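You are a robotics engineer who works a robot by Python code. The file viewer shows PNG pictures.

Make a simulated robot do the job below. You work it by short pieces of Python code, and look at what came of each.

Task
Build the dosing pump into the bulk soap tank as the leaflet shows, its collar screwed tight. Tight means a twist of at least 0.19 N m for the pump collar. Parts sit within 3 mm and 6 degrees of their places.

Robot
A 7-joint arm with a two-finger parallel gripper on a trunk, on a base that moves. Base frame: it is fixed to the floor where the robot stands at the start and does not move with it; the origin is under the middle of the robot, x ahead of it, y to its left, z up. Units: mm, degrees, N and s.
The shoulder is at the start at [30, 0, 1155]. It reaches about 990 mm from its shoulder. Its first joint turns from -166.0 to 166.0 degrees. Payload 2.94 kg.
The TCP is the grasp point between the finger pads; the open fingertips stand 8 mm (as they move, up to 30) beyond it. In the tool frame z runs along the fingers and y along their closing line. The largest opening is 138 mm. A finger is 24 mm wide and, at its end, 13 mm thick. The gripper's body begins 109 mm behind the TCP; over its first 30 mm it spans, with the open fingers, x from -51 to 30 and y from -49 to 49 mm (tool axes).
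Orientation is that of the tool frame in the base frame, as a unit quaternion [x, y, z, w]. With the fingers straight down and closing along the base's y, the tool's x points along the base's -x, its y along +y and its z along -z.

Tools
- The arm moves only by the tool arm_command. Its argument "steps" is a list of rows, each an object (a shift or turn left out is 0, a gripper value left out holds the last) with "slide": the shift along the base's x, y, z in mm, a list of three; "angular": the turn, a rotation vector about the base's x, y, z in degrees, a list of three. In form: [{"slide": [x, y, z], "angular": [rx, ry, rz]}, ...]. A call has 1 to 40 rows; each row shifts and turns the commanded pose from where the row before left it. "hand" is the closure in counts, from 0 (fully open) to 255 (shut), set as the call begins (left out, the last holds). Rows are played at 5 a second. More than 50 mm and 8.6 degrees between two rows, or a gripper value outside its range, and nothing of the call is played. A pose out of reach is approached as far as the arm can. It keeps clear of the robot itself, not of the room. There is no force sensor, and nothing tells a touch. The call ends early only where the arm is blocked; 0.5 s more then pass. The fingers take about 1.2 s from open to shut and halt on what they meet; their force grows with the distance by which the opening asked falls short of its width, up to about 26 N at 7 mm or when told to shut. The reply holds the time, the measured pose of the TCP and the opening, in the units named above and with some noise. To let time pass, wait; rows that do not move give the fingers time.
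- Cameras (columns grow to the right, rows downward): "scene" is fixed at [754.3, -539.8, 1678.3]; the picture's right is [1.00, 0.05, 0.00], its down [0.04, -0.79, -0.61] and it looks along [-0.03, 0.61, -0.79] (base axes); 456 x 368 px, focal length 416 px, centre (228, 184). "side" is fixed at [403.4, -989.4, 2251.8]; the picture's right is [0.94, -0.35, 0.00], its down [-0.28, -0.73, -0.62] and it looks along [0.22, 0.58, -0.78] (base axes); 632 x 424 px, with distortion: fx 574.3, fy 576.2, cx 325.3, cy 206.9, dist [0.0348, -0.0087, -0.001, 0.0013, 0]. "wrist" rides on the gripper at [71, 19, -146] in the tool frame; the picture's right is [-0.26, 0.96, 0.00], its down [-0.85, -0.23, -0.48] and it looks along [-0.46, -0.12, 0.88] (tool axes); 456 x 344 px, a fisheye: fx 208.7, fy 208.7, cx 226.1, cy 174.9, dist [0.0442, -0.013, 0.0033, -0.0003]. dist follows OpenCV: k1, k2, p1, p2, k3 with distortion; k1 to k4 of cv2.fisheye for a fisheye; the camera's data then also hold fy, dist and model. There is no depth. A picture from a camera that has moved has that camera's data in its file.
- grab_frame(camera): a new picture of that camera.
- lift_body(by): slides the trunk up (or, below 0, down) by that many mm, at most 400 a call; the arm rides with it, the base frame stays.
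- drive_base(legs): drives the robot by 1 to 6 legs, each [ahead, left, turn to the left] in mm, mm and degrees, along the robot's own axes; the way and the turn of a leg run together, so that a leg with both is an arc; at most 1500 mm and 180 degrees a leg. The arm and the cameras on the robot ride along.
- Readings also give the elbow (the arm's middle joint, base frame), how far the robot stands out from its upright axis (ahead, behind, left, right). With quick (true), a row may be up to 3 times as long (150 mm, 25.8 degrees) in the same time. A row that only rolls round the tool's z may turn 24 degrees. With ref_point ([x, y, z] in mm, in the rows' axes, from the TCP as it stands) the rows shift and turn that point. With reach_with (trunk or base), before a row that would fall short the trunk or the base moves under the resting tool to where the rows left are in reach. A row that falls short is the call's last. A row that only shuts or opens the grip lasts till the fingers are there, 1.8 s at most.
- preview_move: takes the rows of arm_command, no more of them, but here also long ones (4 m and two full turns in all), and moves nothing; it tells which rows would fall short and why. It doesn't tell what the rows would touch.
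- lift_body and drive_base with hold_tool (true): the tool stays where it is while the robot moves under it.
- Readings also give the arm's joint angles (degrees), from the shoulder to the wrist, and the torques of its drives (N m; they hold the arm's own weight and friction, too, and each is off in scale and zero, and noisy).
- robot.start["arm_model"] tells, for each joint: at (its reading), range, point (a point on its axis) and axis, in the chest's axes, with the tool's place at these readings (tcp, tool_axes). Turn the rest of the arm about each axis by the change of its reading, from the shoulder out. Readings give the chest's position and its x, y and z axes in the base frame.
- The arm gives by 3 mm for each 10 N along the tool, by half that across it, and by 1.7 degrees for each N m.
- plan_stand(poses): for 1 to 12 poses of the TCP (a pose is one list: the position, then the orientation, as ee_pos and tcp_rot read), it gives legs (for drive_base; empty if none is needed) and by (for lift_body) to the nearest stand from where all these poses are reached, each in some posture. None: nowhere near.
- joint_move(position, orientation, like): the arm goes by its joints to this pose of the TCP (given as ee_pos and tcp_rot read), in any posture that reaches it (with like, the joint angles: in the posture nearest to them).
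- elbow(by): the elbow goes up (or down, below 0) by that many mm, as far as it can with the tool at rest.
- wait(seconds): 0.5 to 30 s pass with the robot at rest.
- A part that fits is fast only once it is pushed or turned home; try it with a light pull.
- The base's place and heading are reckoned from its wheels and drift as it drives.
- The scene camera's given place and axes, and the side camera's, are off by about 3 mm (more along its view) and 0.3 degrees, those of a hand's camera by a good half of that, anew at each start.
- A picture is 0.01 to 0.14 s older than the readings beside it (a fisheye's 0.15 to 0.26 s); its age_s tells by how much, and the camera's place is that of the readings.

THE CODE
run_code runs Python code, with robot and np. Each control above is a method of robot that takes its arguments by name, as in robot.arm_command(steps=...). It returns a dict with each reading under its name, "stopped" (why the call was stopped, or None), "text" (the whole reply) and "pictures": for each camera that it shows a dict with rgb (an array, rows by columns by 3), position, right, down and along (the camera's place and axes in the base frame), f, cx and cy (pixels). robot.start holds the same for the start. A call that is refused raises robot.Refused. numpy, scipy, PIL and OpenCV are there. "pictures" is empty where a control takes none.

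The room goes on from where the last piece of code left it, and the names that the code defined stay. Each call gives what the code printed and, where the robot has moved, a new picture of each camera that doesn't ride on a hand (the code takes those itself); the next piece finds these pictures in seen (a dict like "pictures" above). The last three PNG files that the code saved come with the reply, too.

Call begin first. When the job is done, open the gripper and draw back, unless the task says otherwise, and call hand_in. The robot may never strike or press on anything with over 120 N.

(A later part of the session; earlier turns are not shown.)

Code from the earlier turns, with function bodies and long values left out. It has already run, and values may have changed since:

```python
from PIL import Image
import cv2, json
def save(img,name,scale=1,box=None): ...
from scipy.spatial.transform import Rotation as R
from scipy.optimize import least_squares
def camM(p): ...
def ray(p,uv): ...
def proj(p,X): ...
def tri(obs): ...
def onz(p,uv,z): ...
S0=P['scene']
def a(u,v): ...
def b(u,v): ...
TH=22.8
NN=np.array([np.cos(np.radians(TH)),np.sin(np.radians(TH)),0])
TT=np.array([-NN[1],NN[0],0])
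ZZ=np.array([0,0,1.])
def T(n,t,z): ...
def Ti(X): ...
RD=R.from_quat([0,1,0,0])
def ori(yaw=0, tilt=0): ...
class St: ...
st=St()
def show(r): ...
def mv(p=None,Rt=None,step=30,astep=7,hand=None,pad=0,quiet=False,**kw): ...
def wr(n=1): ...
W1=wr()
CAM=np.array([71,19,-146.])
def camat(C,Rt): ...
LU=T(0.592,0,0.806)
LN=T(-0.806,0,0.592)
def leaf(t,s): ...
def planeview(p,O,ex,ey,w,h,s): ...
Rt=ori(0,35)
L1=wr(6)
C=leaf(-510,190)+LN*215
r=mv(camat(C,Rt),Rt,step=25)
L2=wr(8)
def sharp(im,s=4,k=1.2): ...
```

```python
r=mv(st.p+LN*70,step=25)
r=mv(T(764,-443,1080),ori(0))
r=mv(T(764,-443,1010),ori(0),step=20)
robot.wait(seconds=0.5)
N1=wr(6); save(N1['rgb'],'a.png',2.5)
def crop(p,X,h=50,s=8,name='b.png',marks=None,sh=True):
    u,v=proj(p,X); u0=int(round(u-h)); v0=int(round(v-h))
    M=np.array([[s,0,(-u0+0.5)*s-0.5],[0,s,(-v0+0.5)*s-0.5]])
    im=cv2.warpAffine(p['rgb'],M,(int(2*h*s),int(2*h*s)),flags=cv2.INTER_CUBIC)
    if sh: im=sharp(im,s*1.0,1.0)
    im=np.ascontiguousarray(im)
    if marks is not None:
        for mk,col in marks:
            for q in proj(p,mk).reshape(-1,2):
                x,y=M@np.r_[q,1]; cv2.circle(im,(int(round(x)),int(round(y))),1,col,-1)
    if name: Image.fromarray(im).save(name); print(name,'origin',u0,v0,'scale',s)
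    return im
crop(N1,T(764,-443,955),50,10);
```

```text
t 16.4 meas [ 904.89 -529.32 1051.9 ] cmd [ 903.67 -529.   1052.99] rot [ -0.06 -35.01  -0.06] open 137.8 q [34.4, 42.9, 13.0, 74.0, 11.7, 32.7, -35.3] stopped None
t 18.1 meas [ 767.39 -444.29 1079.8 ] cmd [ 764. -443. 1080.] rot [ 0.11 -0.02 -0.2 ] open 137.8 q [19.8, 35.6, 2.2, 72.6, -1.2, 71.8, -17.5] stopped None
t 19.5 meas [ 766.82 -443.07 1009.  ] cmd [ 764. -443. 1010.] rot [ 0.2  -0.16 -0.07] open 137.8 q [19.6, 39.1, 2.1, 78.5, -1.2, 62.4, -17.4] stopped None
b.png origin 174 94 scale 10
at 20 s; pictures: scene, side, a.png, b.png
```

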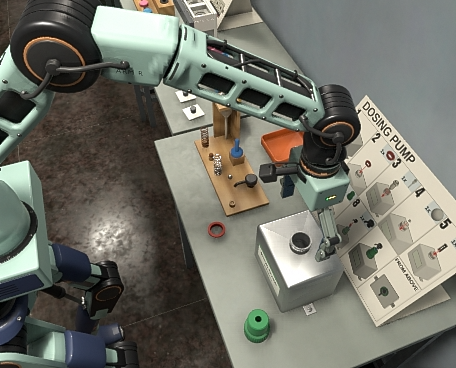

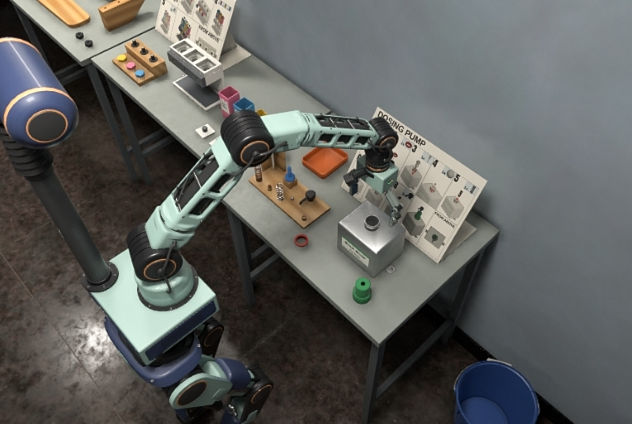

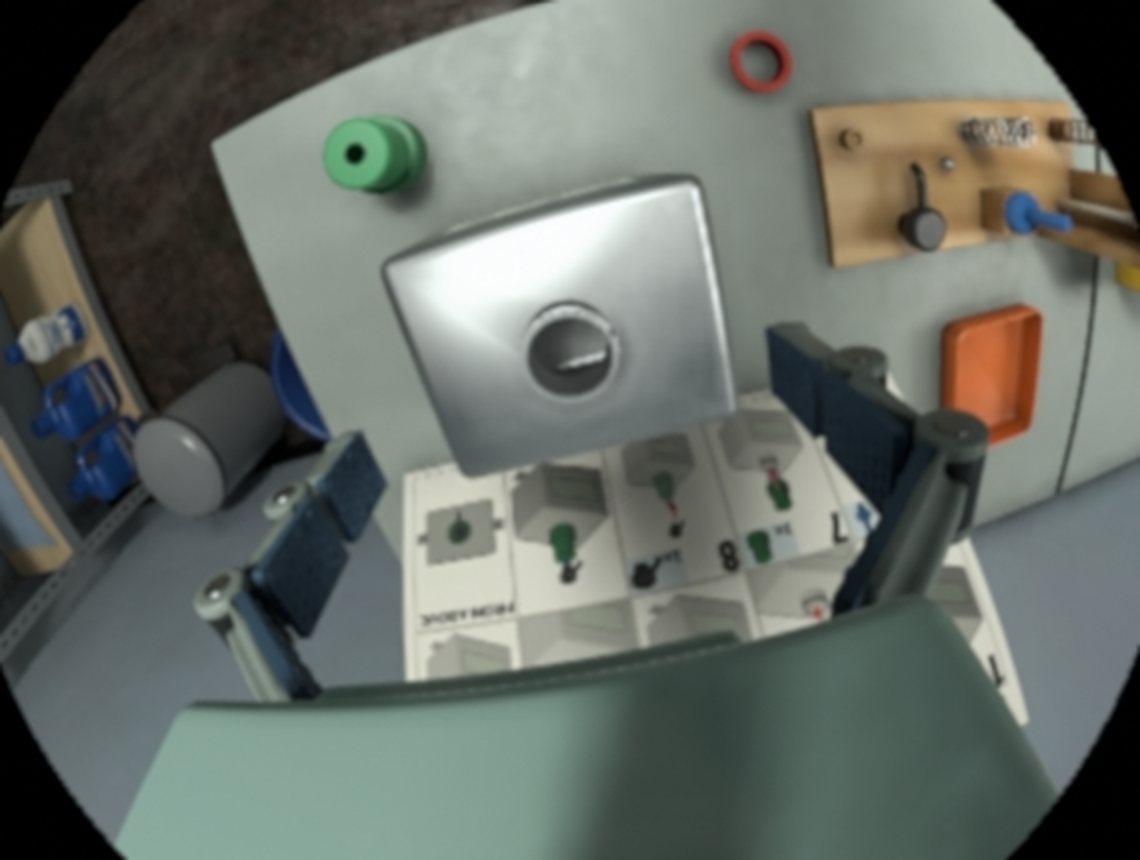

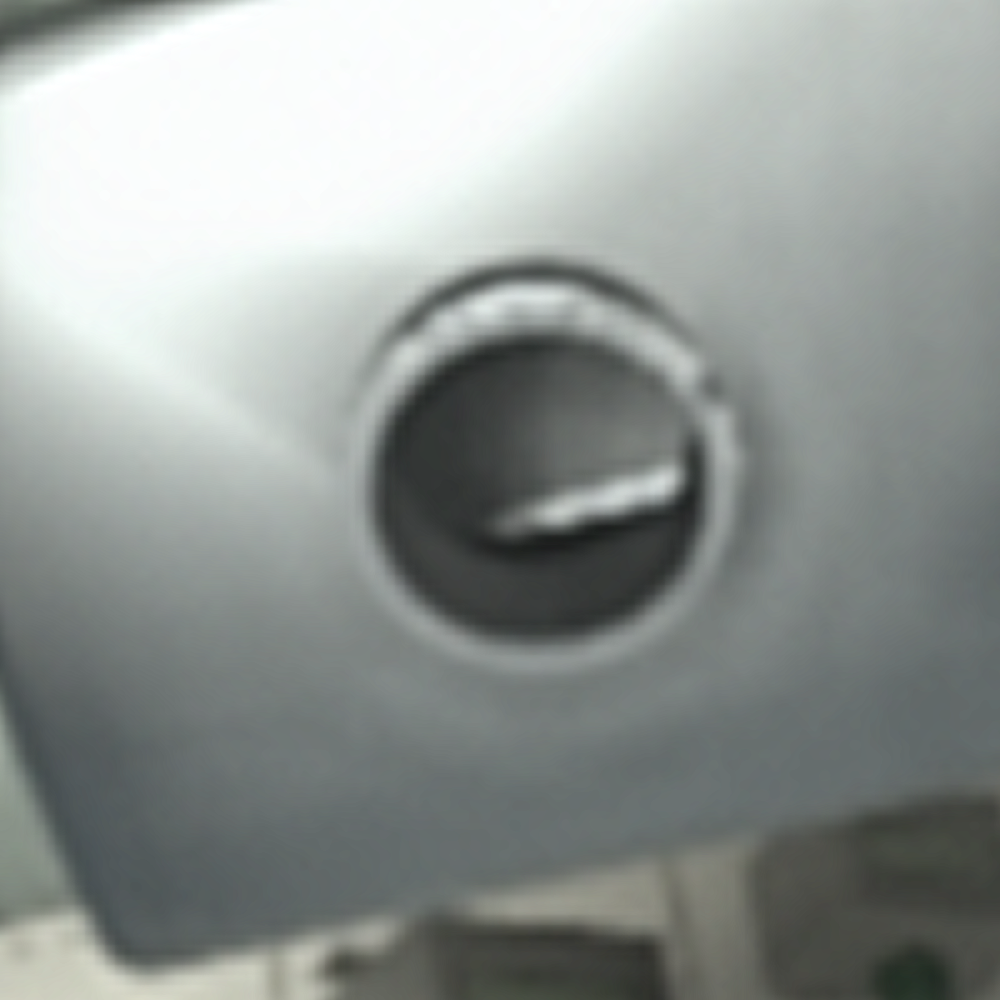

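```python
import time
t0=time.time()
ps=[robot.grab_frame(camera='wrist') for i in range(8)]
print(time.time()-t0, ps[0].keys())
for x in ps: print(Ti(x['pictures']['wrist']['position']),x['pictures']['wrist']['along']*100)
for i in range(4):
    r=robot.wait(seconds=0.5); show(r)
for i in range(4):
    r=mv()
for i in range(3):
    r=mv(st.p+NN*5); r=mv(st.p-NN*5)
```

```text
17.920125722885132 dict_keys(['stopped', 'text', 'taken', 'pictures'])
[ 694.54 -422.78 1154.5 ] [ 47.16   6.61 -87.93]
[ 694.54 -422.78 1154.5 ] [ 47.16   6.61 -87.93]
[ 694.54 -422.78 1154.5 ] [ 47.16   6.61 -87.93]
[ 694.54 -422.78 1154.5 ] [ 47.16   6.61 -87.93]
[ 694.54 -422.78 1154.5 ] [ 47.16   6.61 -87.93]
[ 694.54 -422.78 1154.5 ] [ 47.16   6.61 -87.93]
[ 694.54 -422.78 1154.5 ] [ 47.16   6.61 -87.93]
[ 694.54 -422.78 1154.5 ] [ 47.16   6.61 -87.93]
t 20.5 meas [ 767.   -443.15 1009.3 ] cmd [ 764. -443. 1010.] rot [ 0.2  -0.16 -0.07] open 137.8 q [19.6, 39.1, 2.1, 78.5, -1.2, 62.4, -17.4] stopped None
t 21.0 meas [ 767.   -443.15 1009.2 ] cmd [ 764. -443. 1010.] rot [ 0.2  -0.16 -0.07] open 137.8 q [19.6, 39.1, 2.1, 78.5, -1.2, 62.4, -17.4] stopped None
t 21.5 meas [ 766.91 -443.11 1009.2 ] cmd [ 764. -443. 1010.] rot [ 0.2  -0.16 -0.07] open 137.8 q [19.6, 39.1, 2.1, 78.5, -1.2, 62.4, -17.4] stopped None
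t 22.0 meas [ 767.   -443.15 1009.2 ] cmd [ 764. -443. 1010.] rot [ 0.2  -0.16 -0.07] open 137.8 q [19.6, 39.1, 2.1, 78.5, -1.2, 62.4, -17.4] stopped None
t 22.3 meas [ 767.   -443.15 1009.2 ] cmd [ 764. -443. 1010.] rot [ 0.2  -0.16 -0.07] open 137.8 q [19.6, 39.1, 2.1, 78.5, -1.2, 62.4, -17.4] stopped None
t 22.6 meas [ 767.   -443.15 1009.2 ] cmd [ 764. -443. 1010.] rot [ 0.2  -0.16 -0.07] open 137.8 q [19.6, 39.1, 2.1, 78.5, -1.2, 62.4, -17.4] stopped None
t 22.9 meas [ 767.   -443.15 1009.2 ] cmd [ 764. -443. 1010.] rot [ 0.2  -0.16 -0.07] open 137.8 q [19.6, 39.1, 2.1, 78.5, -1.2, 62.4, -17.4] stopped None
t 23.2 meas [ 767.   -443.15 1009.2 ] cmd [ 764. -443. 1010.] rot [ 0.2  -0.16 -0.07] open 137.8 q [19.6, 39.1, 2.1, 78.5, -1.2, 62.4, -17.4] stopped None
t 23.9 meas [ 770.66 -442.19 1009.5 ] cmd [ 769. -443. 1010.] rot [ 0.2  -0.16 -0.07] open 137.8 q [19.4, 39.8, 2.1, 77.3, -1.3, 63.0, -17.2] stopped None
t 24.4 meas [ 765.4  -442.59 1010.5 ] cmd [ 764. -443. 1010.] rot [ 0.22 -0.05 -0.2 ] open 137.8 q [19.6, 38.9, 2.1, 78.6, -1.2, 62.4, -17.3] stopped None
t 25.1 meas [ 769.7  -442.66 1009.3 ] cmd [ 769. -443. 1010.] rot [ 0.09 -0.14 -0.07] open 137.8 q [19.4, 39.8, 2.1, 77.2, -1.3, 63.0, -17.3] stopped None
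t 25.6 meas [ 765.04 -442.65 1009.4 ] cmd [ 764. -443. 1010.] rot [ 0.2  -0.16 -0.2 ] open 137.8 q [19.6, 38.9, 2.1, 78.8, -1.2, 62.2, -17.4] stopped None
t 26.3 meas [ 769.73 -443.11 1010.  ] cmd [ 769. -443. 1010.] rot [ 0.2  -0.16 -0.07] open 137.8 q [19.5, 39.7, 2.0, 77.4, -1.2, 62.9, -17.3] stopped None
t 26.9 meas [ 764.99 -443.28 1007.7 ] cmd [ 764. -443. 1010.] rot [ 0.22 -0.05 -0.07] open 137.8 q [19.6, 39.0, 2.0, 78.8, -1.2, 62.2, -17.4] stopped None
at 27 s; pictures: scene, side
```

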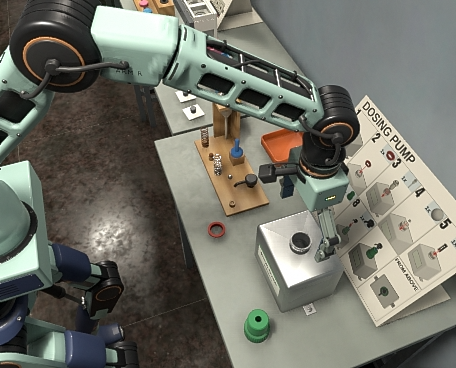

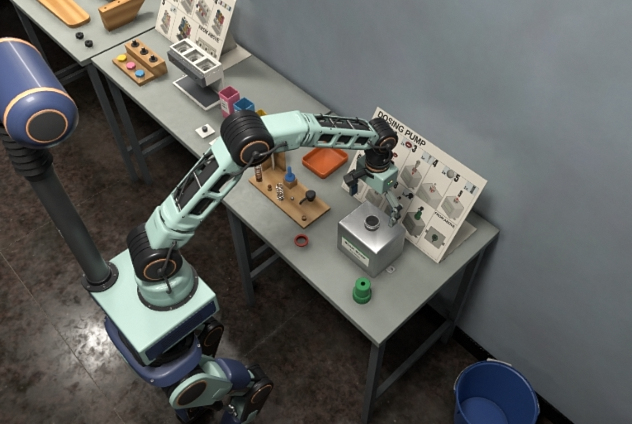

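```python
import datetime; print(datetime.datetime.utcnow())
LOG=[]
def snap(n=1,w=0.5):
    r=robot.wait(seconds=w)
    p=wr(n); p['cmd_p']=st.p.copy(); p['cmd_R']=st.R; p['meas_p']=np.array(r['ee_pos']); p['meas_R']=R.from_quat(r['tcp_rot']); p['open']=r['opening']; p['q']=r['joint angles']
    LOG.append((st.p.copy(),p['meas_p'],st.R,p['meas_R']))
    return p
NV=[snap()]
for (n,t,z,yaw) in [(764,-443,990,-60),(764,-443,990,-120),(764,-443,990,60),(764,-443,990,120),(764,-443,1060,60),(810,-463,1000,0),(730,-410,1000,0)]:
    mv(T(n,t,z),ori(yaw),astep=8.5)
    NV.append(snap())
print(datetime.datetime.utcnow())
ims=[crop(p,T(764,-443,955),35,5,None) for p in NV]
Image.fromarray(np.vstack([np.hstack(ims[:4]),np.hstack(ims[4:])])).save('a.png')
```

```text
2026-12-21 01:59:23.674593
t 29.4 meas [ 764.95 -442.61  989.  ] cmd [ 764. -443.  990.] rot [  0.24  -0.05 -60.14] open 137.8 q [11.1, 40.8, -11.3, 79.9, 8.7, 60.0, 36.1] stopped None
t 31.9 meas [ 765.52 -443.83  988.4 ] cmd [ 764. -443.  990.] rot [  -0.27    0.05 -120.02] open 137.8 q [2.7, 42.9, -24.7, 79.4, 18.8, 61.9, 89.7] stopped None
t 37.2 meas [ 766.07 -442.54  989.3 ] cmd [ 764. -443.  990.] rot [ 0.05  0.24 60.07] open 137.8 q [27.6, 41.3, 14.9, 79.5, -11.4, 60.7, -70.8] stopped None
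t 39.6 meas [ 766.1  -442.99  989.  ] cmd [ 764. -443.  990.] rot [ -0.11   0.16 120.22] open 137.8 q [35.7, 43.4, 27.9, 79.6, -21.4, 62.2, -124.5] stopped None
t 42.2 meas [ 764.69 -442.72 1059.4 ] cmd [ 764. -443. 1060.] rot [ 0.14  0.09 59.82] open 137.8 q [28.2, 37.1, 15.9, 74.9, -10.1, 69.5, -71.5] stopped None
t 44.9 meas [ 811.8  -464.59  999.5 ] cmd [ 810. -463. 1000.] rot [ 0.11 -0.02  0.04] open 137.8 q [20.2, 48.4, 2.5, 63.2, -1.9, 68.4, -17.7] stopped None
t 46.6 meas [ 730.19 -409.45  999.3 ] cmd [ 730. -410. 1000.] rot [ 0.09 -0.14  0.04] open 137.8 q [18.1, 33.1, 2.7, 90.7, -1.7, 56.1, -14.8] stopped None
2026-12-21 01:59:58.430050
at 47 s; pictures: scene, side, a.png
```

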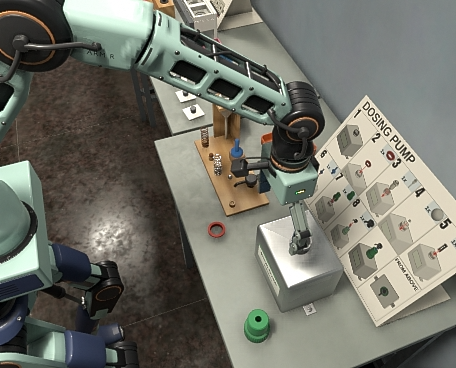

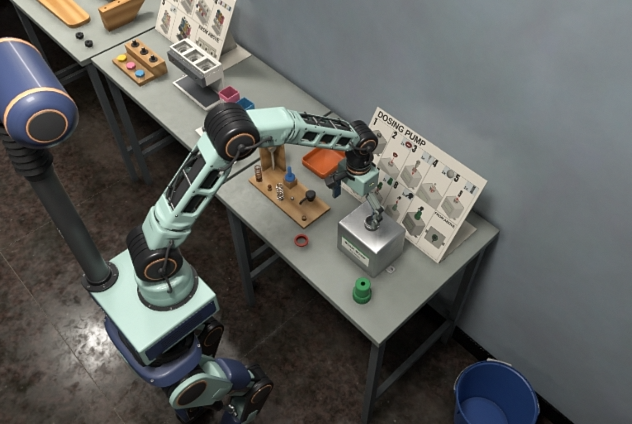

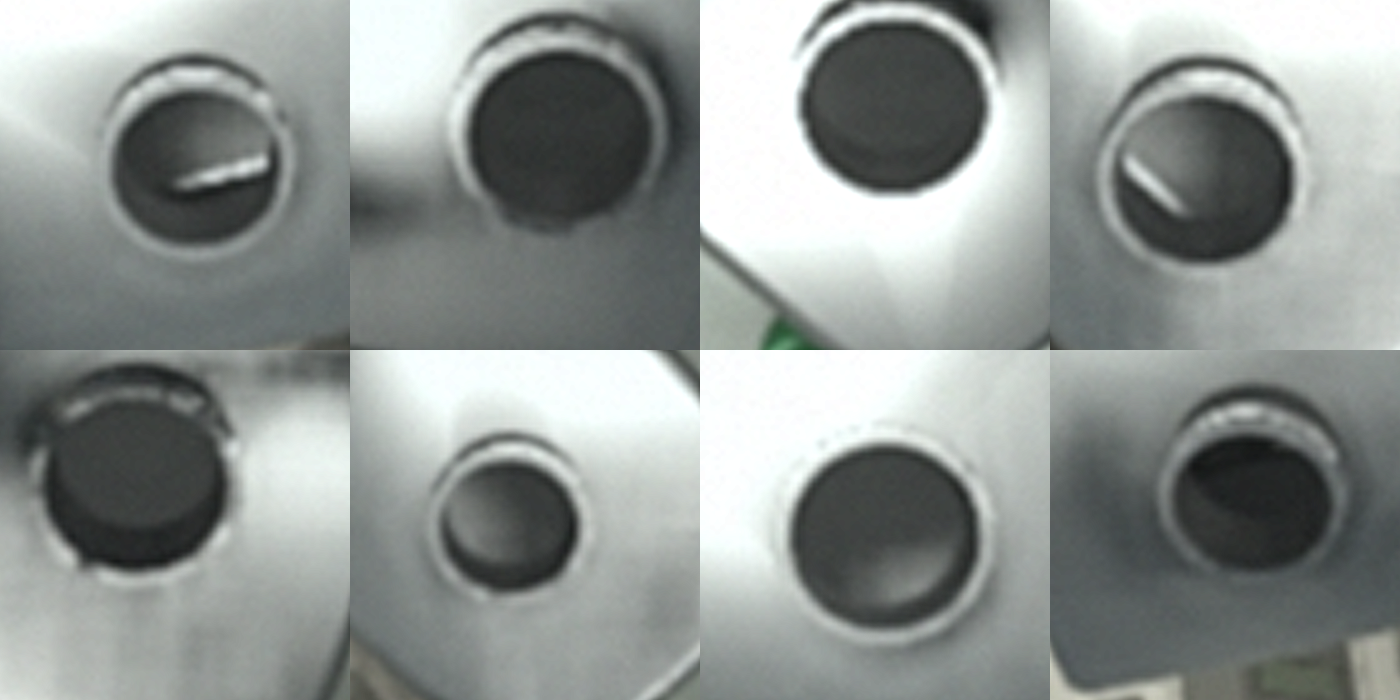

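```python
from scipy.ndimage import map_coordinates, gaussian_filter
cp=np.array([p['meas_R'].inv().apply(p['position']-p['meas_p']) for p in NV]); print(cp)
CR=R.from_matrix([p['meas_R'].inv().as_matrix()@camM(p).T for p in NV]); CR0=CR.mean(); print(CR0.as_matrix().T, (CR*CR0.inv()).magnitude()*57.3)
CP0=cp.mean(0)
cal=np.zeros(6)
def fix(p,cal_=None,use='cmd'):
    c=cal if cal_ is None else cal_
    q=dict(p); Rt=p[use+'_R']; pt=p[use+'_p']
    q['position']=pt+Rt.apply(CP0+c[:3]); M=(Rt*R.from_rotvec(np.radians(c[3:6]))*CR0).as_matrix().T
    q['right'],q['down'],q['along']=M
    return q
def circ(C,r,n=72,a0=0,a1=360):
    a=np.radians(np.linspace(a0,a1,n,endpoint=False)); return np.array(C)+r*(np.cos(a)[:,None]*NN+np.sin(a)[:,None]*TT)
def edgepts(p,C,r,dr=3,sign=1,n=72,chan=None,a0=0,a1=360,thr=4):
    g=p['rgb'].astype(float); g=g.mean(2) if chan is None else g@np.array(chan,float)
    out=[]
    rs=np.linspace(r-dr,r+dr,41)
    for a in np.radians(np.linspace(a0,a1,n,endpoint=False)):
        X=np.array(C)+rs[:,None]*(np.cos(a)*NN+np.sin(a)*TT)
        uv=proj(p,X); v=map_coordinates(g,[uv[:,1],uv[:,0]],order=3,mode='nearest')
        d=sign*np.gradient(gaussian_filter(v,1.5))/np.linalg.norm(uv[1]-uv[0]); i=np.argmax(d)
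        if 0<i<40 and d[i]>thr:
            o=0.5*(d[i-1]-d[i+1])/(d[i-1]-2*d[i]+d[i+1]); out.append(uv[i]+o*(uv[i+1]-uv[i-1])/2)
    return np.array(out)
cen=[(195,168),(210,139),(195,108),(155,181),(136,133),(161,179),(185,187),(203,154)]
obs=[]
for p,c in zip(NV,cen):
    u,v=proj(p,T(764,-443,955)); obs.append((fix(p),(round(u-35)+(c[0]+.5)/5-.5,round(v-35)+(c[1]+.5)/5-.5)))
X,res=tri(obs); print(Ti(X),res)
E=[edgepts(o[0],onz(o[0],o[1],X[2]),16.5,3,thr=8) for o in obs]; print([len(e) for e in E])
for use in ['cmd','meas']:
    def f(x):
        out=[]
        for p,e in zip(NV,E):
            q=fix(p,x[4:],use); Y=onz(q,e,x[2]); out.append(np.hypot(*(Y[:,:2]-x[:2]).T)-x[3])
        return np.r_[np.concatenate(out),x[4:7]/1.5*1.5,x[7:]/0.18*1.5]
    s=least_squares(f,np.r_[X,16.5,np.zeros(6)],loss='soft_l1',f_scale=0.5)
    print(use,Ti(s.x[:3]),s.x[3:],np.std(s.fun))
    for p,e in zip(NV,E):
        Y=onz(fix(p,s.x[4:],use),e,s.x[2]); c=least_squares(lambda c:np.hypot(*(Y[:,:2]-c[:2]).T)-c[2],[*s.x[:2],16],loss='soft_l1',f_scale=0.2)
        print(Ti(np.r_[c.x[:2]-s.x[:2],0])[:2],c.x[2],np.std(c.fun))
```

```text
[[  70.26   21.95 -145.26]
 [  71.06   19.31 -144.86]
 [  70.22   19.3  -144.8 ]
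 [  70.33   20.37 -146.97]
 [  70.63   20.8  -146.2 ]
 [  70.55   18.89 -143.77]
 [  72.67   20.02 -145.49]
 [  70.58   19.09 -145.59]]
[[-0.26  0.96  0.  ]
 [-0.85 -0.23 -0.48]
 [-0.46 -0.13  0.88]] [0.18 0.13 0.2  0.16 0.07 0.1  0.11 0.17]
[ 770.24 -441.22  934.63] [1.23 0.45 1.16 0.08 0.81 1.22 1.12 0.67]
[72, 65, 72, 72, 69, 72, 72, 72]
cmd [ 770.16 -440.87  937.28] [18.4  -1.49 -2.11 -0.   -0.69  0.09  0.01] 0.4658291694738041
[ 0.1  -0.65] 18.47768860193676 0.15536842968239162
[ 0.03 -0.11] 18.539796971196346 0.10725291051504562
[-0.43  0.26] 18.417848436968296 0.12061523997252997
[-0.22 -0.18] 18.43492101513113 0.15279788526540064
[-0.03 -0.48] 18.298675936785468 0.21203264163057542
[ 0.23 -0.01] 18.275087933406493 0.1032201523594751
[0.03 0.57] 18.57013710316473 0.06393069681446634
[0.29 0.57] 18.172297181398093 0.1643298835922912
meas [ 771.65 -440.92  933.84] [18.67 -0.17  1.41  0.03  0.03 -0.08  0.43] 0.39264235787342106
[-0.69 -0.35] 18.646442347773945 0.15530324840902615
[-0.05  0.06] 18.805414908734953 0.10545630517163733
[-0.24 -0.43] 18.649169313996275 0.10451110681632789
[0.35 0.26] 18.744717146387693 0.130857686269094
[ 0.44 -0.43] 18.58398945569105 0.20197664243166766
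[0.03 0.13] 18.51678524873368 0.10396329711589589
[-0.02  0.14] 18.812319095456335 0.06258058948314062
[0.1  0.37] 18.537839295477667 0.14851698891696768
at 47 s; pictures: none, as the robot has not moved
```

```python
def fix(p,cal_=None,use='cam'):
    c=cal if cal_ is None else cal_
    q=dict(p)
    if use=='cam':
        p0=p.get('raw',p); Rt=R.from_matrix(camM(p0).T)*CR0.inv(); pt=p0['position']-Rt.apply(CP0)
    else: Rt=p[use+'_R']; pt=p[use+'_p']
    q['raw']=p.get('raw',p); q['tp']=pt; q['tR']=Rt
    q['position']=pt+Rt.apply(CP0+c[:3]); M=(Rt*R.from_rotvec(np.radians(c[3:6]))*CR0).as_matrix().T
    q['right'],q['down'],q['along']=M
    return q
for p in NV:
    q=fix(p); print(Ti(q['tp']-p['cmd_p']),Ti(p['meas_p']-p['cmd_p']),Ti((q['tR']*p['cmd_R'].inv()).as_rotvec(degrees=True)),Ti((p['meas_R']*p['cmd_R'].inv()).as_rotvec(degrees=True)))
use='cam'
s=least_squares(f,np.r_[X,16.5,np.zeros(6)],loss='soft_l1',f_scale=0.5)
print(use,Ti(s.x[:3]),s.x[3:],np.std(s.fun))
for p,e in zip(NV,E):
    Y=onz(fix(p,s.x[4:],use),e,s.x[2]); c=least_squares(lambda c:np.hypot(*(Y[:,:2]-c[:2]).T)-c[2],[*s.x[:2],16],loss='soft_l1',f_scale=0.2)
    print(Ti(np.r_[c.x[:2]-s.x[:2],0])[:2],c.x[2],np.std(c.fun))
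```

```text
[ 1.43  1.37 -2.1 ] [ 0.81 -0.21 -2.1 ] [ 0.16 -0.1   0.07] [ 0.34 -0.07  0.04]
[ 0.47 -0.26 -1.5 ] [ 0.89 -0.02 -1.1 ] [ 0.03 -0.31  0.2 ] [ 0.1  -0.24  0.11]
[ 1.18 -0.86 -2.35] [ 1.56 -0.74 -1.6 ] [0.09 0.11 0.1 ] [ 0.04  0.25 -0.02]
[2.41 1.02 1.08] [ 2.12  0.33 -0.7 ] [-0.13  0.04 -0.06] [-0.18  0.18 -0.02]
[ 1.15 -0.02 -0.1 ] [ 2.04  0.14 -1.  ] [-0.11  0.    0.05] [-0.16 -0.01  0.  ]
[ 1.4  -0.22 -2.39] [ 0.61  0.09 -0.7 ] [ 0.11  0.14 -0.08] [ 0.11  0.04 -0.09]
[-0.37 -1.32 -0.76] [ 1.69 -1.32 -0.8 ] [ 0.13  0.04 -0.15] [ 0.11 -0.02 -0.07]
[ 0.36 -0.46 -0.48] [ 0.37  0.47 -0.6 ] [ 0.16  0.04 -0.1 ] [ 0.11 -0.02  0.04]
cam [ 771.17 -440.86  938.3 ] [18.24 -1.43 -0.44  0.04 -0.36 -0.14  0.43] 0.7194636007616001
[0.37 0.98] 18.265785806742393 0.14570414393376574
[-0.21 -0.14] 18.353152162955606 0.10244693674711919
[ 0.08 -0.32] 18.14889684714552 0.10845235998840046
[1.6  1.28] 18.49130416489606 0.14127222015875396
[-0.12 -0.41] 18.242116168846103 0.20158483638951816
[ 0.46 -0.11] 18.08189349877832 0.10108298358024063
[-0.77 -0.3 ] 18.427137106137227 0.06229610728767948
[-0.56  0.06] 18.112520830705947 0.15600235733569115
at 47 s; pictures: none, as the robot has not moved
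```

```python
OFF=T(1.2,-0.1,-1.0)
st.p=st.p+OFF
for p in NV: p['cmd_p']=p['cmd_p']+OFF
LOG=[(a_+OFF,b_,c_,d_) for a_,b_,c_,d_ in LOG]
def fix(p,cal_=None,w=0.5):
    c=cal if cal_ is None else cal_
    q=dict(p)
    pt=p['cmd_p']*(1-w)+p['meas_p']*w
    Rt=R.from_rotvec((p['meas_R']*p['cmd_R'].inv()).as_rotvec()*w)*p['cmd_R']
    q['tp']=pt; q['tR']=Rt
    q['position']=pt+Rt.apply(CP0+c[:3]); M=(Rt*R.from_rotvec(np.radians(c[3:6]))*CR0).as_matrix().T
    q['right'],q['down'],q['along']=M
    return q
mv(T(700,-380,1020),ori(0))
BV=[]
for (n,t,z,yaw) in [(660,-274,900,0),(720,-150,920,0),(720,-150,920,-70),(720,-150,1010,-70),(760,-30,1010,0),(760,0,1010,70),(720,-150,1010,70),(720,-150,920,70)]:
    if z<1000 and st.p[2]>1000: mv(T(n,t,st.p[2]),ori(yaw),astep=8.5,quiet=True)
    mv(T(n,t,z),ori(yaw),astep=8.5)
    BV.append(snap(2))
def grid(ims,nc,name):
    while len(ims)%nc: ims=ims+[np.zeros_like(ims[0])]
    Image.fromarray(np.vstack([np.hstack(ims[i:i+nc]) for i in range(0,len(ims),nc)])).save(name)
def big(p,s=1.6): return cv2.resize(p['rgb'][:290],None,fx=s,fy=s,interpolation=cv2.INTER_CUBIC)
grid([big(p) for p in BV[:4]],2,'a.png'); grid([big(p) for p in BV[4:]],2,'b.png')
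```

```text
t 47.9 meas [ 698.54 -381.51 1020.9 ] cmd [ 700. -380. 1020.] rot [-0.02 -0.11  0.04] open 137.8 q [16.4, 26.1, 3.1, 98.4, -1.6, 55.4, -12.5] stopped None
t 50.4 meas [ 660.79 -273.65  898.4 ] cmd [ 660. -274.  900.] rot [ 0.02  0.11 -0.2 ] open 137.8 q [5.2, 32.5, 4.3, 113.3, -3.8, 34.4, 1.7] stopped None
t 52.3 meas [ 718.47 -149.07  921.1 ] cmd [ 720. -150.  920.] rot [ 0.02  0.11 -0.2 ] open 137.8 q [-9.3, 37.8, 4.4, 97.8, -3.8, 44.7, 15.7] stopped None
t 54.9 meas [ 721.19 -150.86  919.7 ] cmd [ 720. -150.  920.] rot [  0.29   0.19 -70.45] open 137.8 q [-21.7, 38.4, -12.6, 97.9, 11.4, 44.9, 74.1] stopped None
t 56.5 meas [ 720.76 -151.11 1010.4 ] cmd [ 720. -150. 1010.] rot [  0.36  -0.07 -70.34] open 137.8 q [-23.0, 30.4, -14.4, 94.5, 9.0, 56.1, 75.8] stopped None
t 59.3 meas [ 760.29  -29.97 1010.1 ] cmd [ 760.  -30. 1010.] rot [-0.25 -0.07 -0.07] open 137.8 q [-21.8, 41.2, 2.2, 74.6, -1.9, 64.2, 24.5] stopped None
t 61.9 meas [ 760.49   -0.87 1009.1 ] cmd [ 760.    0. 1010.] rot [-0.24  0.05 70.12] open 137.8 q [-15.6, 44.2, 17.3, 71.1, -13.2, 66.6, -36.5] stopped None
t 64.1 meas [ 719.71 -150.78 1010.5 ] cmd [ 720. -150. 1010.] rot [-0.14 -0.1  69.79] open 137.8 q [0.4, 30.6, 17.3, 94.7, -10.5, 56.1, -49.4] stopped None
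t 65.9 meas [ 720.26 -148.95  920.1 ] cmd [ 720. -150.  920.] rot [-0.12  0.02 69.71] open 137.8 q [-1.5, 38.8, 15.1, 97.8, -13.4, 45.2, -46.9] stopped None
at 66 s; pictures: scene, side, a.png, b.png
```

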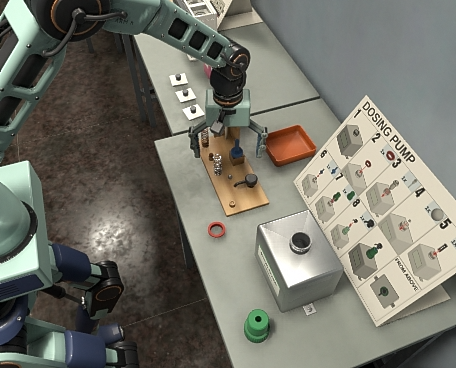

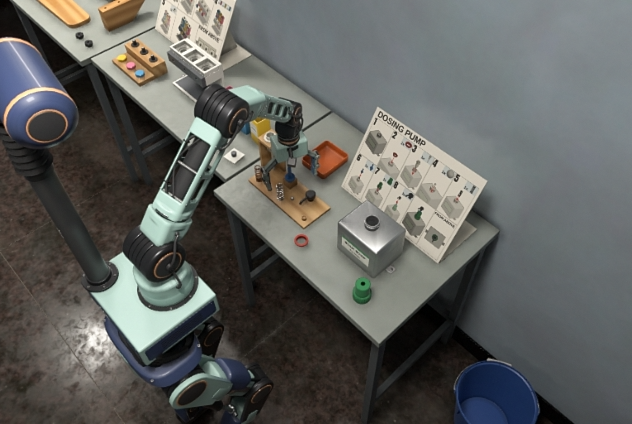

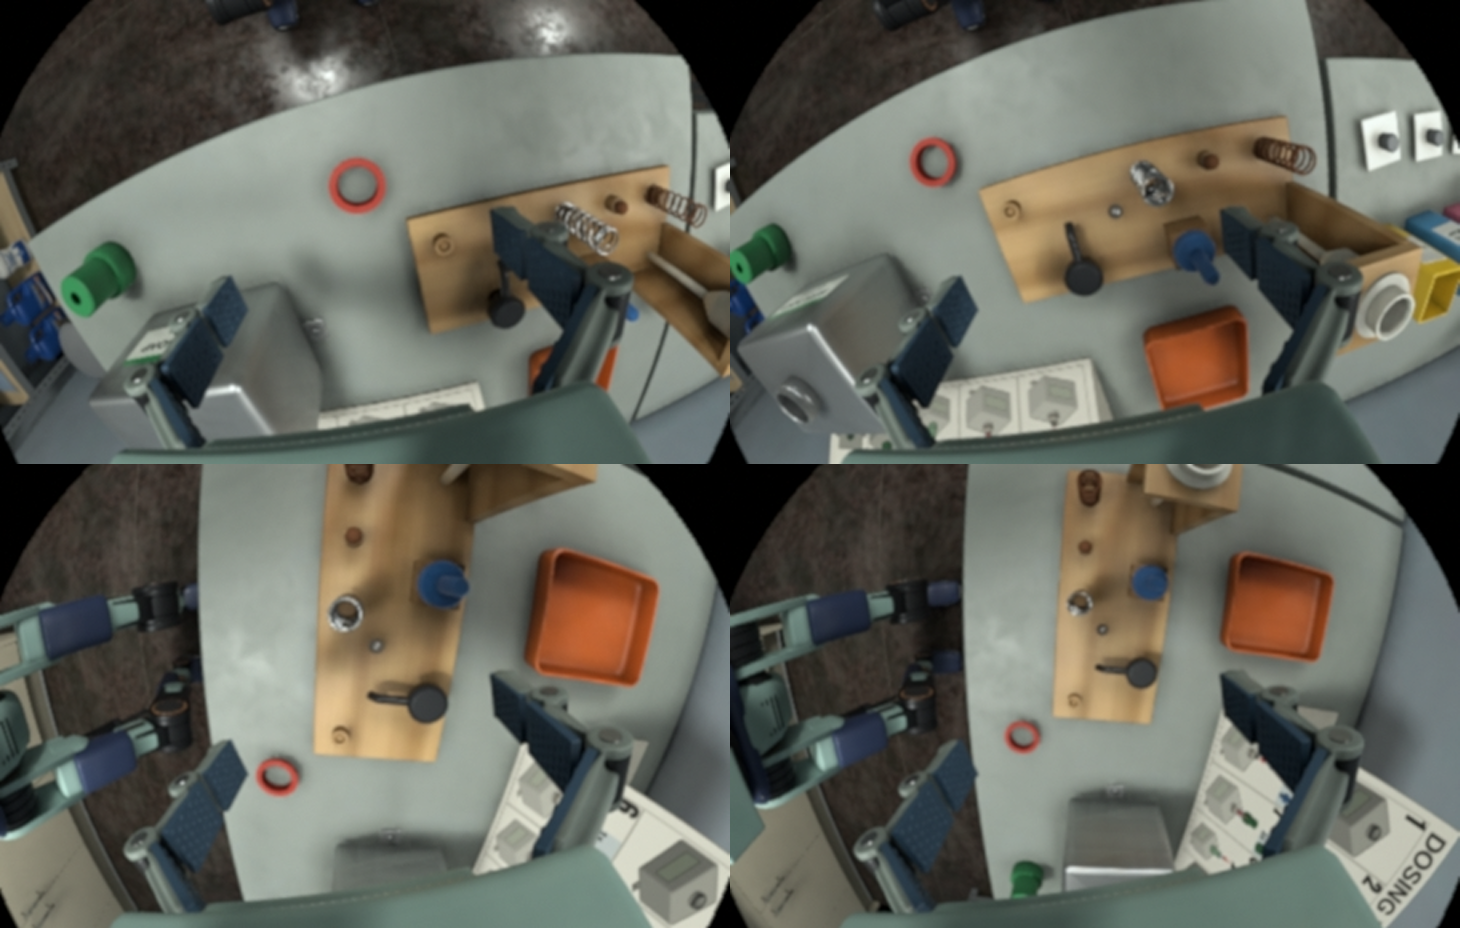

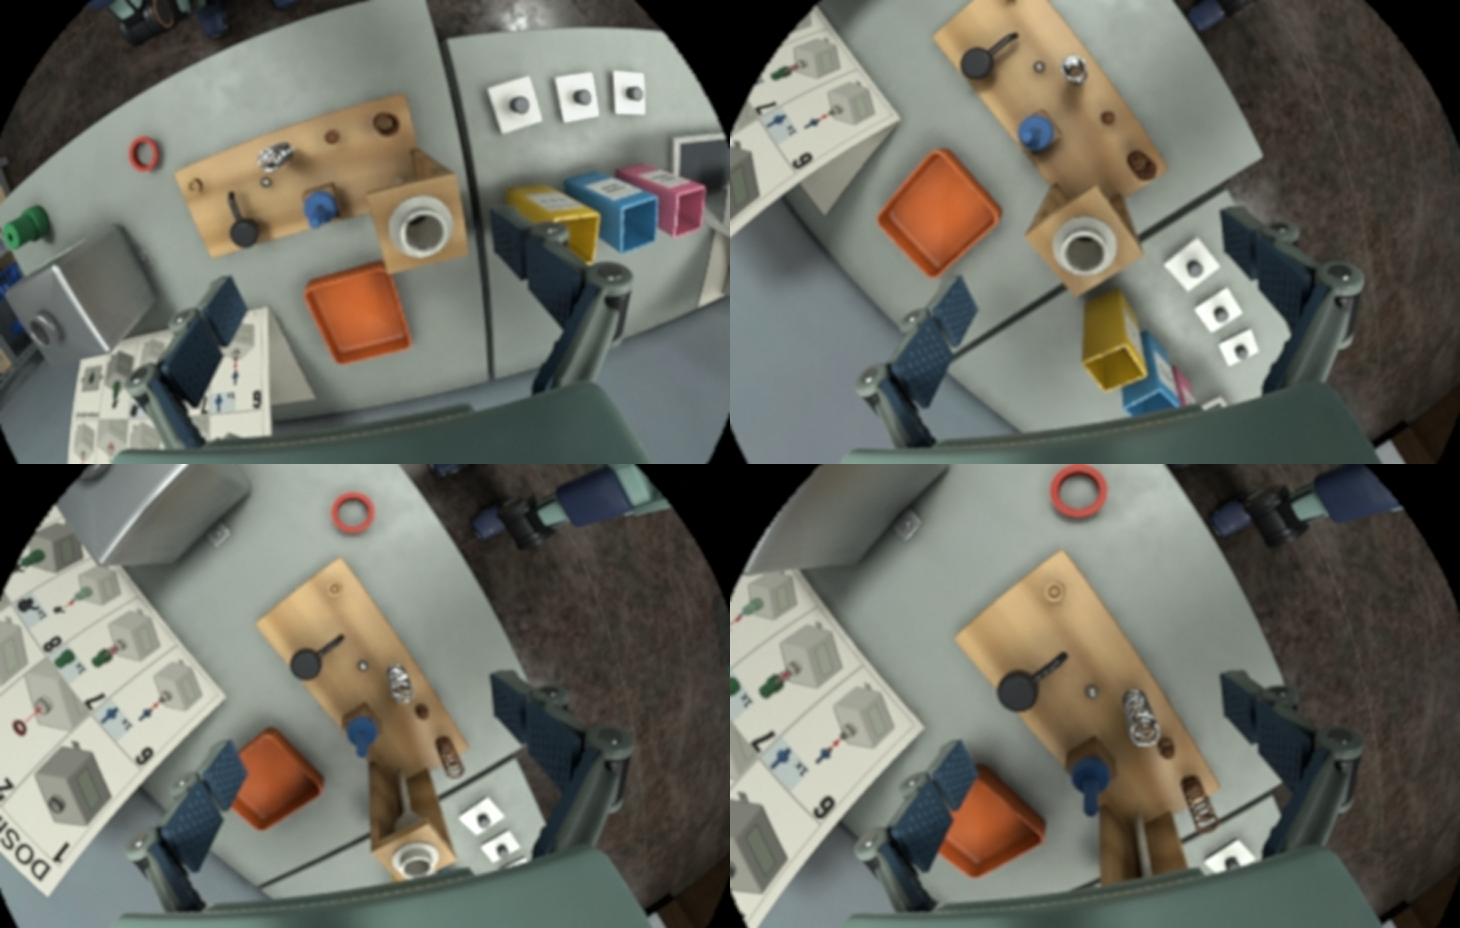

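```python
def g(i,u,v):
    j=i%4; return (i,((u-730*(j%2)+.5)/1.6-.5,(v-464*(j//2)+.5)/1.6-.5))
F={'ball':[g(1,1116,211),g(2,377,646),g(3,1103,629),g(4,266,183),g(5,1039,67),g(6,363,666),g(7,1092,692)],
'seat':[g(0,443,244),g(1,1012,210),g(2,341,735),g(3,1075,700),g(4,196,186),g(6,335,589),g(7,1054,592)],
'rust':[g(0,619,205),g(1,1209,160),g(2,353,536),g(3,1085,547),g(4,332,136),g(5,1108,118),g(6,422,712),g(7,1166,748)],
'ring':[g(0,357,186),g(1,933,162),g(2,278,777),g(3,1022,737),g(4,144,154),g(6,353,513),g(7,1078,491)],
'bFR':[g(0,408,219),g(1,979,190),g(2,314,752),g(3,1054,716),g(4,175,175),g(6,340,558),g(7,1063,549)],
'bBR':[g(0,431,333),g(1,1025,302),g(2,436,761),g(3,1150,724),g(4,213,257),g(5,933,38),g(6,256,623),g(7,954,638)],
'head':[g(0,505,311),g(1,1084,278),g(2,428,704),g(3,1142,673),g(4,244,235),g(5,976,63),g(6,305,664),g(7,1017,692)],
'body':[g(1,1393,313),g(4,424,232),g(5,1084,251),g(6,417,863)],
'ptop':[g(1,1213,277),g(2,460,586),g(3,1158,579),g(4,322,221),g(5,1031,133),g(6,362,750),g(7,1091,808)],
'leafBL':[g(0,478,383),g(1,1091,360),g(4,266,308),g(5,900,119),g(6,225,698),g(7,924,728)]}
X0={}
for k,o in F.items():
    X0[k],res=tri([(fix(BV[i]),uv) for i,uv in o]); print(k,Ti(X0[k]),res)
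keys=list(F)
def fb(x):
    c=x[4:10]; out=[]
    for p,e in zip(NV,E):
        Y=onz(fix(p,c),e,x[2]); out.append((np.hypot(*(Y[:,:2]-x[:2]).T)-x[3])/0.4/6)
    Q=[fix(p,c) for p in BV]
    for j,k in enumerate(keys):
        for i,uv in F[k]: out.append((proj(Q[i],x[10+3*j:13+3*j])-uv)/0.7)
    return np.r_[np.concatenate(out),c[:3]/1.5,c[3:]/0.2]
s=least_squares(fb,np.r_[X,18.4,np.zeros(6),np.concatenate([X0[k] for k in keys])],loss='soft_l1')
print(Ti(s.x[:3]),s.x[3:10],np.std(s.fun)); cov=np.linalg.inv(s.jac.T@s.jac); print(np.sqrt(np.diag(cov))[:10])
for j,k in enumerate(keys): X0[k]=s.x[10+3*j:13+3*j]; print(k,Ti(X0[k]))
cal=s.x[4:10].copy(); NECK=s.x[:3].copy()
```

```text
ball [ 731.7  -131.41  796.26] [0.77 0.34 0.84 0.69 0.62 0.56 0.84]
seat [ 706.99 -216.65  791.99] [0.65 0.51 0.46 0.84 0.82 0.46 1.59]
rust [706.08 -46.51 798.23] [2.29 0.28 0.78 0.54 1.7  1.19 1.06 2.15]
ring [ 643.81 -272.6   786.23] [0.78 0.32 0.64 1.45 0.98 1.19 1.54]
bFR [ 682.33 -240.87  785.64] [2.3  0.7  1.22 0.3  2.17 1.7  0.54]
bBR [ 800.87 -241.28  785.13] [0.46 0.19 1.37 1.39 1.85 0.49 0.07 1.57]
head [ 777.25 -172.51  811.47] [1.71 0.25 0.56 1.25 1.26 0.9  1.02 1.46]
body [771.48   8.66 952.84] [0.85 0.26 1.05 0.82]
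ptop [772.1  -74.71 863.64] [1.87 1.22 2.72 3.29 4.23 1.24 1.56]
leafBL [ 890.39 -198.41  787.06] [1.86 1.03 2.55 0.81 2.19 0.34]
[ 771.54 -441.01  935.22] [18.53 -0.86  0.36  0.02 -0.06  0.02  0.07] 0.40117449308014635
[0.16 0.16 1.66 0.12 0.55 0.49 1.5  0.1  0.1  0.11]
ball [ 731.9  -131.    796.98]
seat [ 707.34 -216.08  792.69]
rust [706.62 -46.22 798.24]
ring [ 644.25 -271.95  786.52]
bFR [ 682.46 -240.11  786.4 ]
bBR [ 800.88 -240.64  785.87]
head [ 777.36 -172.01  812.21]
body [771.76   9.01 953.57]
ptop [772.19 -75.13 865.65]
leafBL [ 890.97 -197.78  786.18]
at 66 s; pictures: none, as the robot has not moved
```

```python
BV=[fix(p) for p in BV]; NV=[fix(p) for p in NV]
grid([crop(BV[0],X0['ring'],25,9,None),crop(BV[1],X0['ring'],25,9,None),crop(BV[2],X0['ring'],25,9,None),
      crop(BV[1],X0['ball'],25,9,None),crop(BV[2],X0['ball'],25,9,None),crop(BV[0],X0['seat'],25,9,None)],3,'a.png')
grid([crop(BV[1],X0['body'],40,6,None),crop(BV[4],X0['body'],40,6,None),crop(BV[5],X0['body'],40,6,None),
      crop(BV[0],T(705,-105,825),40,6,None),crop(BV[7],T(772,-75,840),40,6,None),crop(BV[7],X0['head'],40,6,None)],3,'b.png')
```

```text
at 66 s; pictures: a.png, b.png
```

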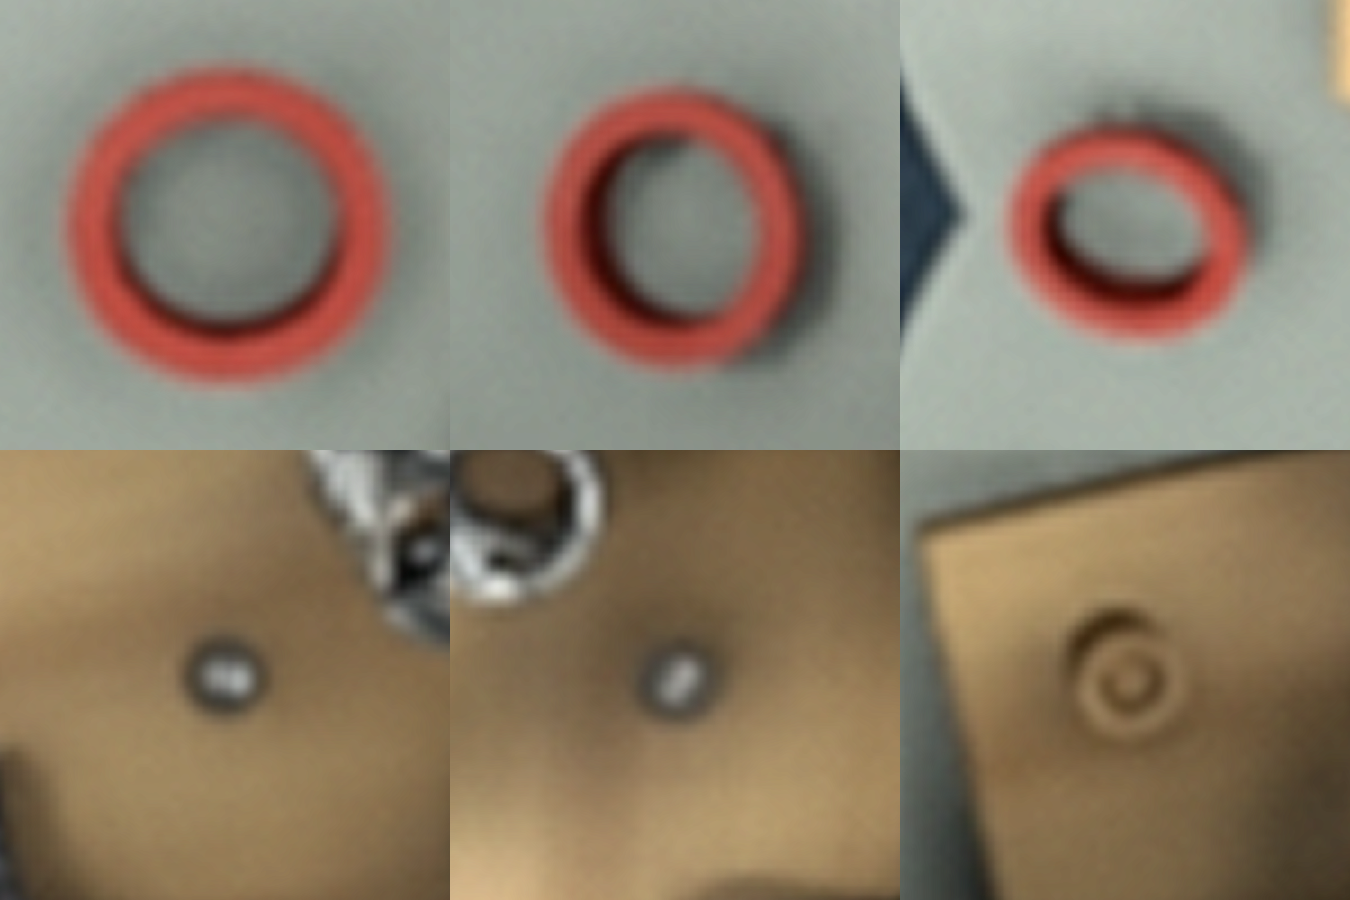

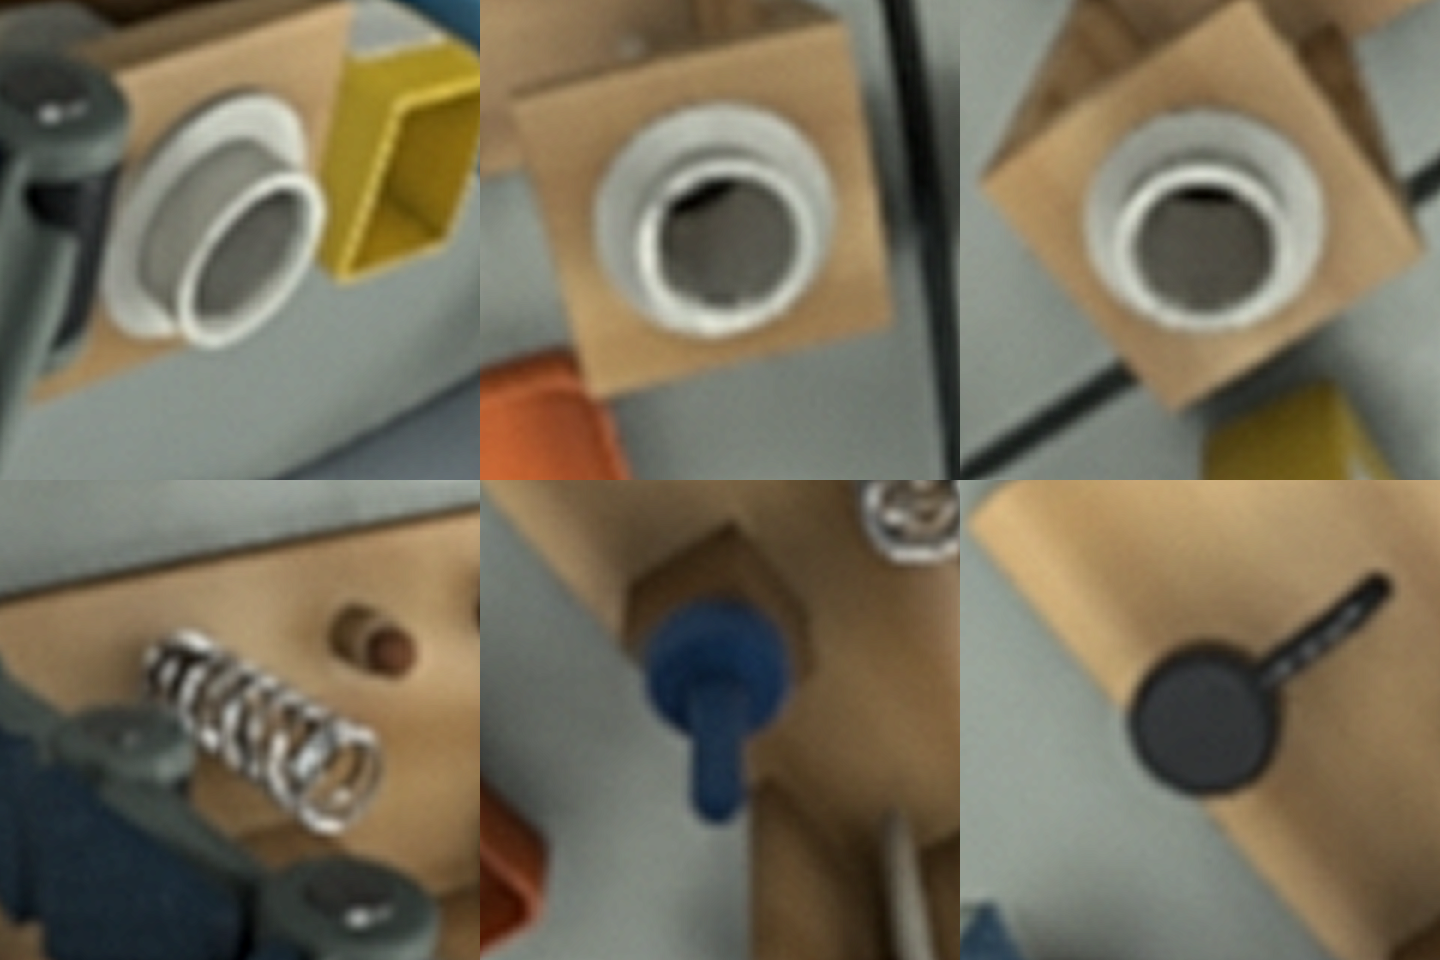

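```python
mv(T(720,-170,950),ori(0),astep=8.5)
print(robot.preview_move(steps=[{'slide':[0,0,0],'angular':(-TT*65).tolist()},{'slide':T(10,20,-50).tolist(),'angular':[0,0,0]}])['text'])
mv(T(720,-170,950),ori(0,65),astep=6)
mv(T(730,-150,900),step=15)
SV=[fix(snap(3))]
save(SV[0]['rgb'][::-1,::-1],'a.png',3)
```

```text
t 68.5 meas [ 719.67 -170.72  949.7 ] cmd [ 720. -170.  950.] rot [-0.02 -0.11 -0.2 ] open 137.8 q [-11.2, 34.3, -1.2, 98.1, 0.9, 47.4, 9.8] stopped None
every row is in reach
t 71.1 meas [ 719.98 -170.53  949.2 ] cmd [ 720. -170.  950.] rot [  0.04 -65.3   -0.18] open 137.8 q [-53.3, 45.5, -34.0, 143.2, 15.1, -59.5, 26.2] stopped None
t 72.5 meas [ 730.85 -149.82  898.2 ] cmd [ 730. -150.  900.] rot [  0.06 -65.2   -0.18] open 137.8 q [-52.5, 55.0, -29.1, 137.1, 20.6, -61.6, 27.7] stopped None
at 73 s; pictures: scene, side, a.png
```

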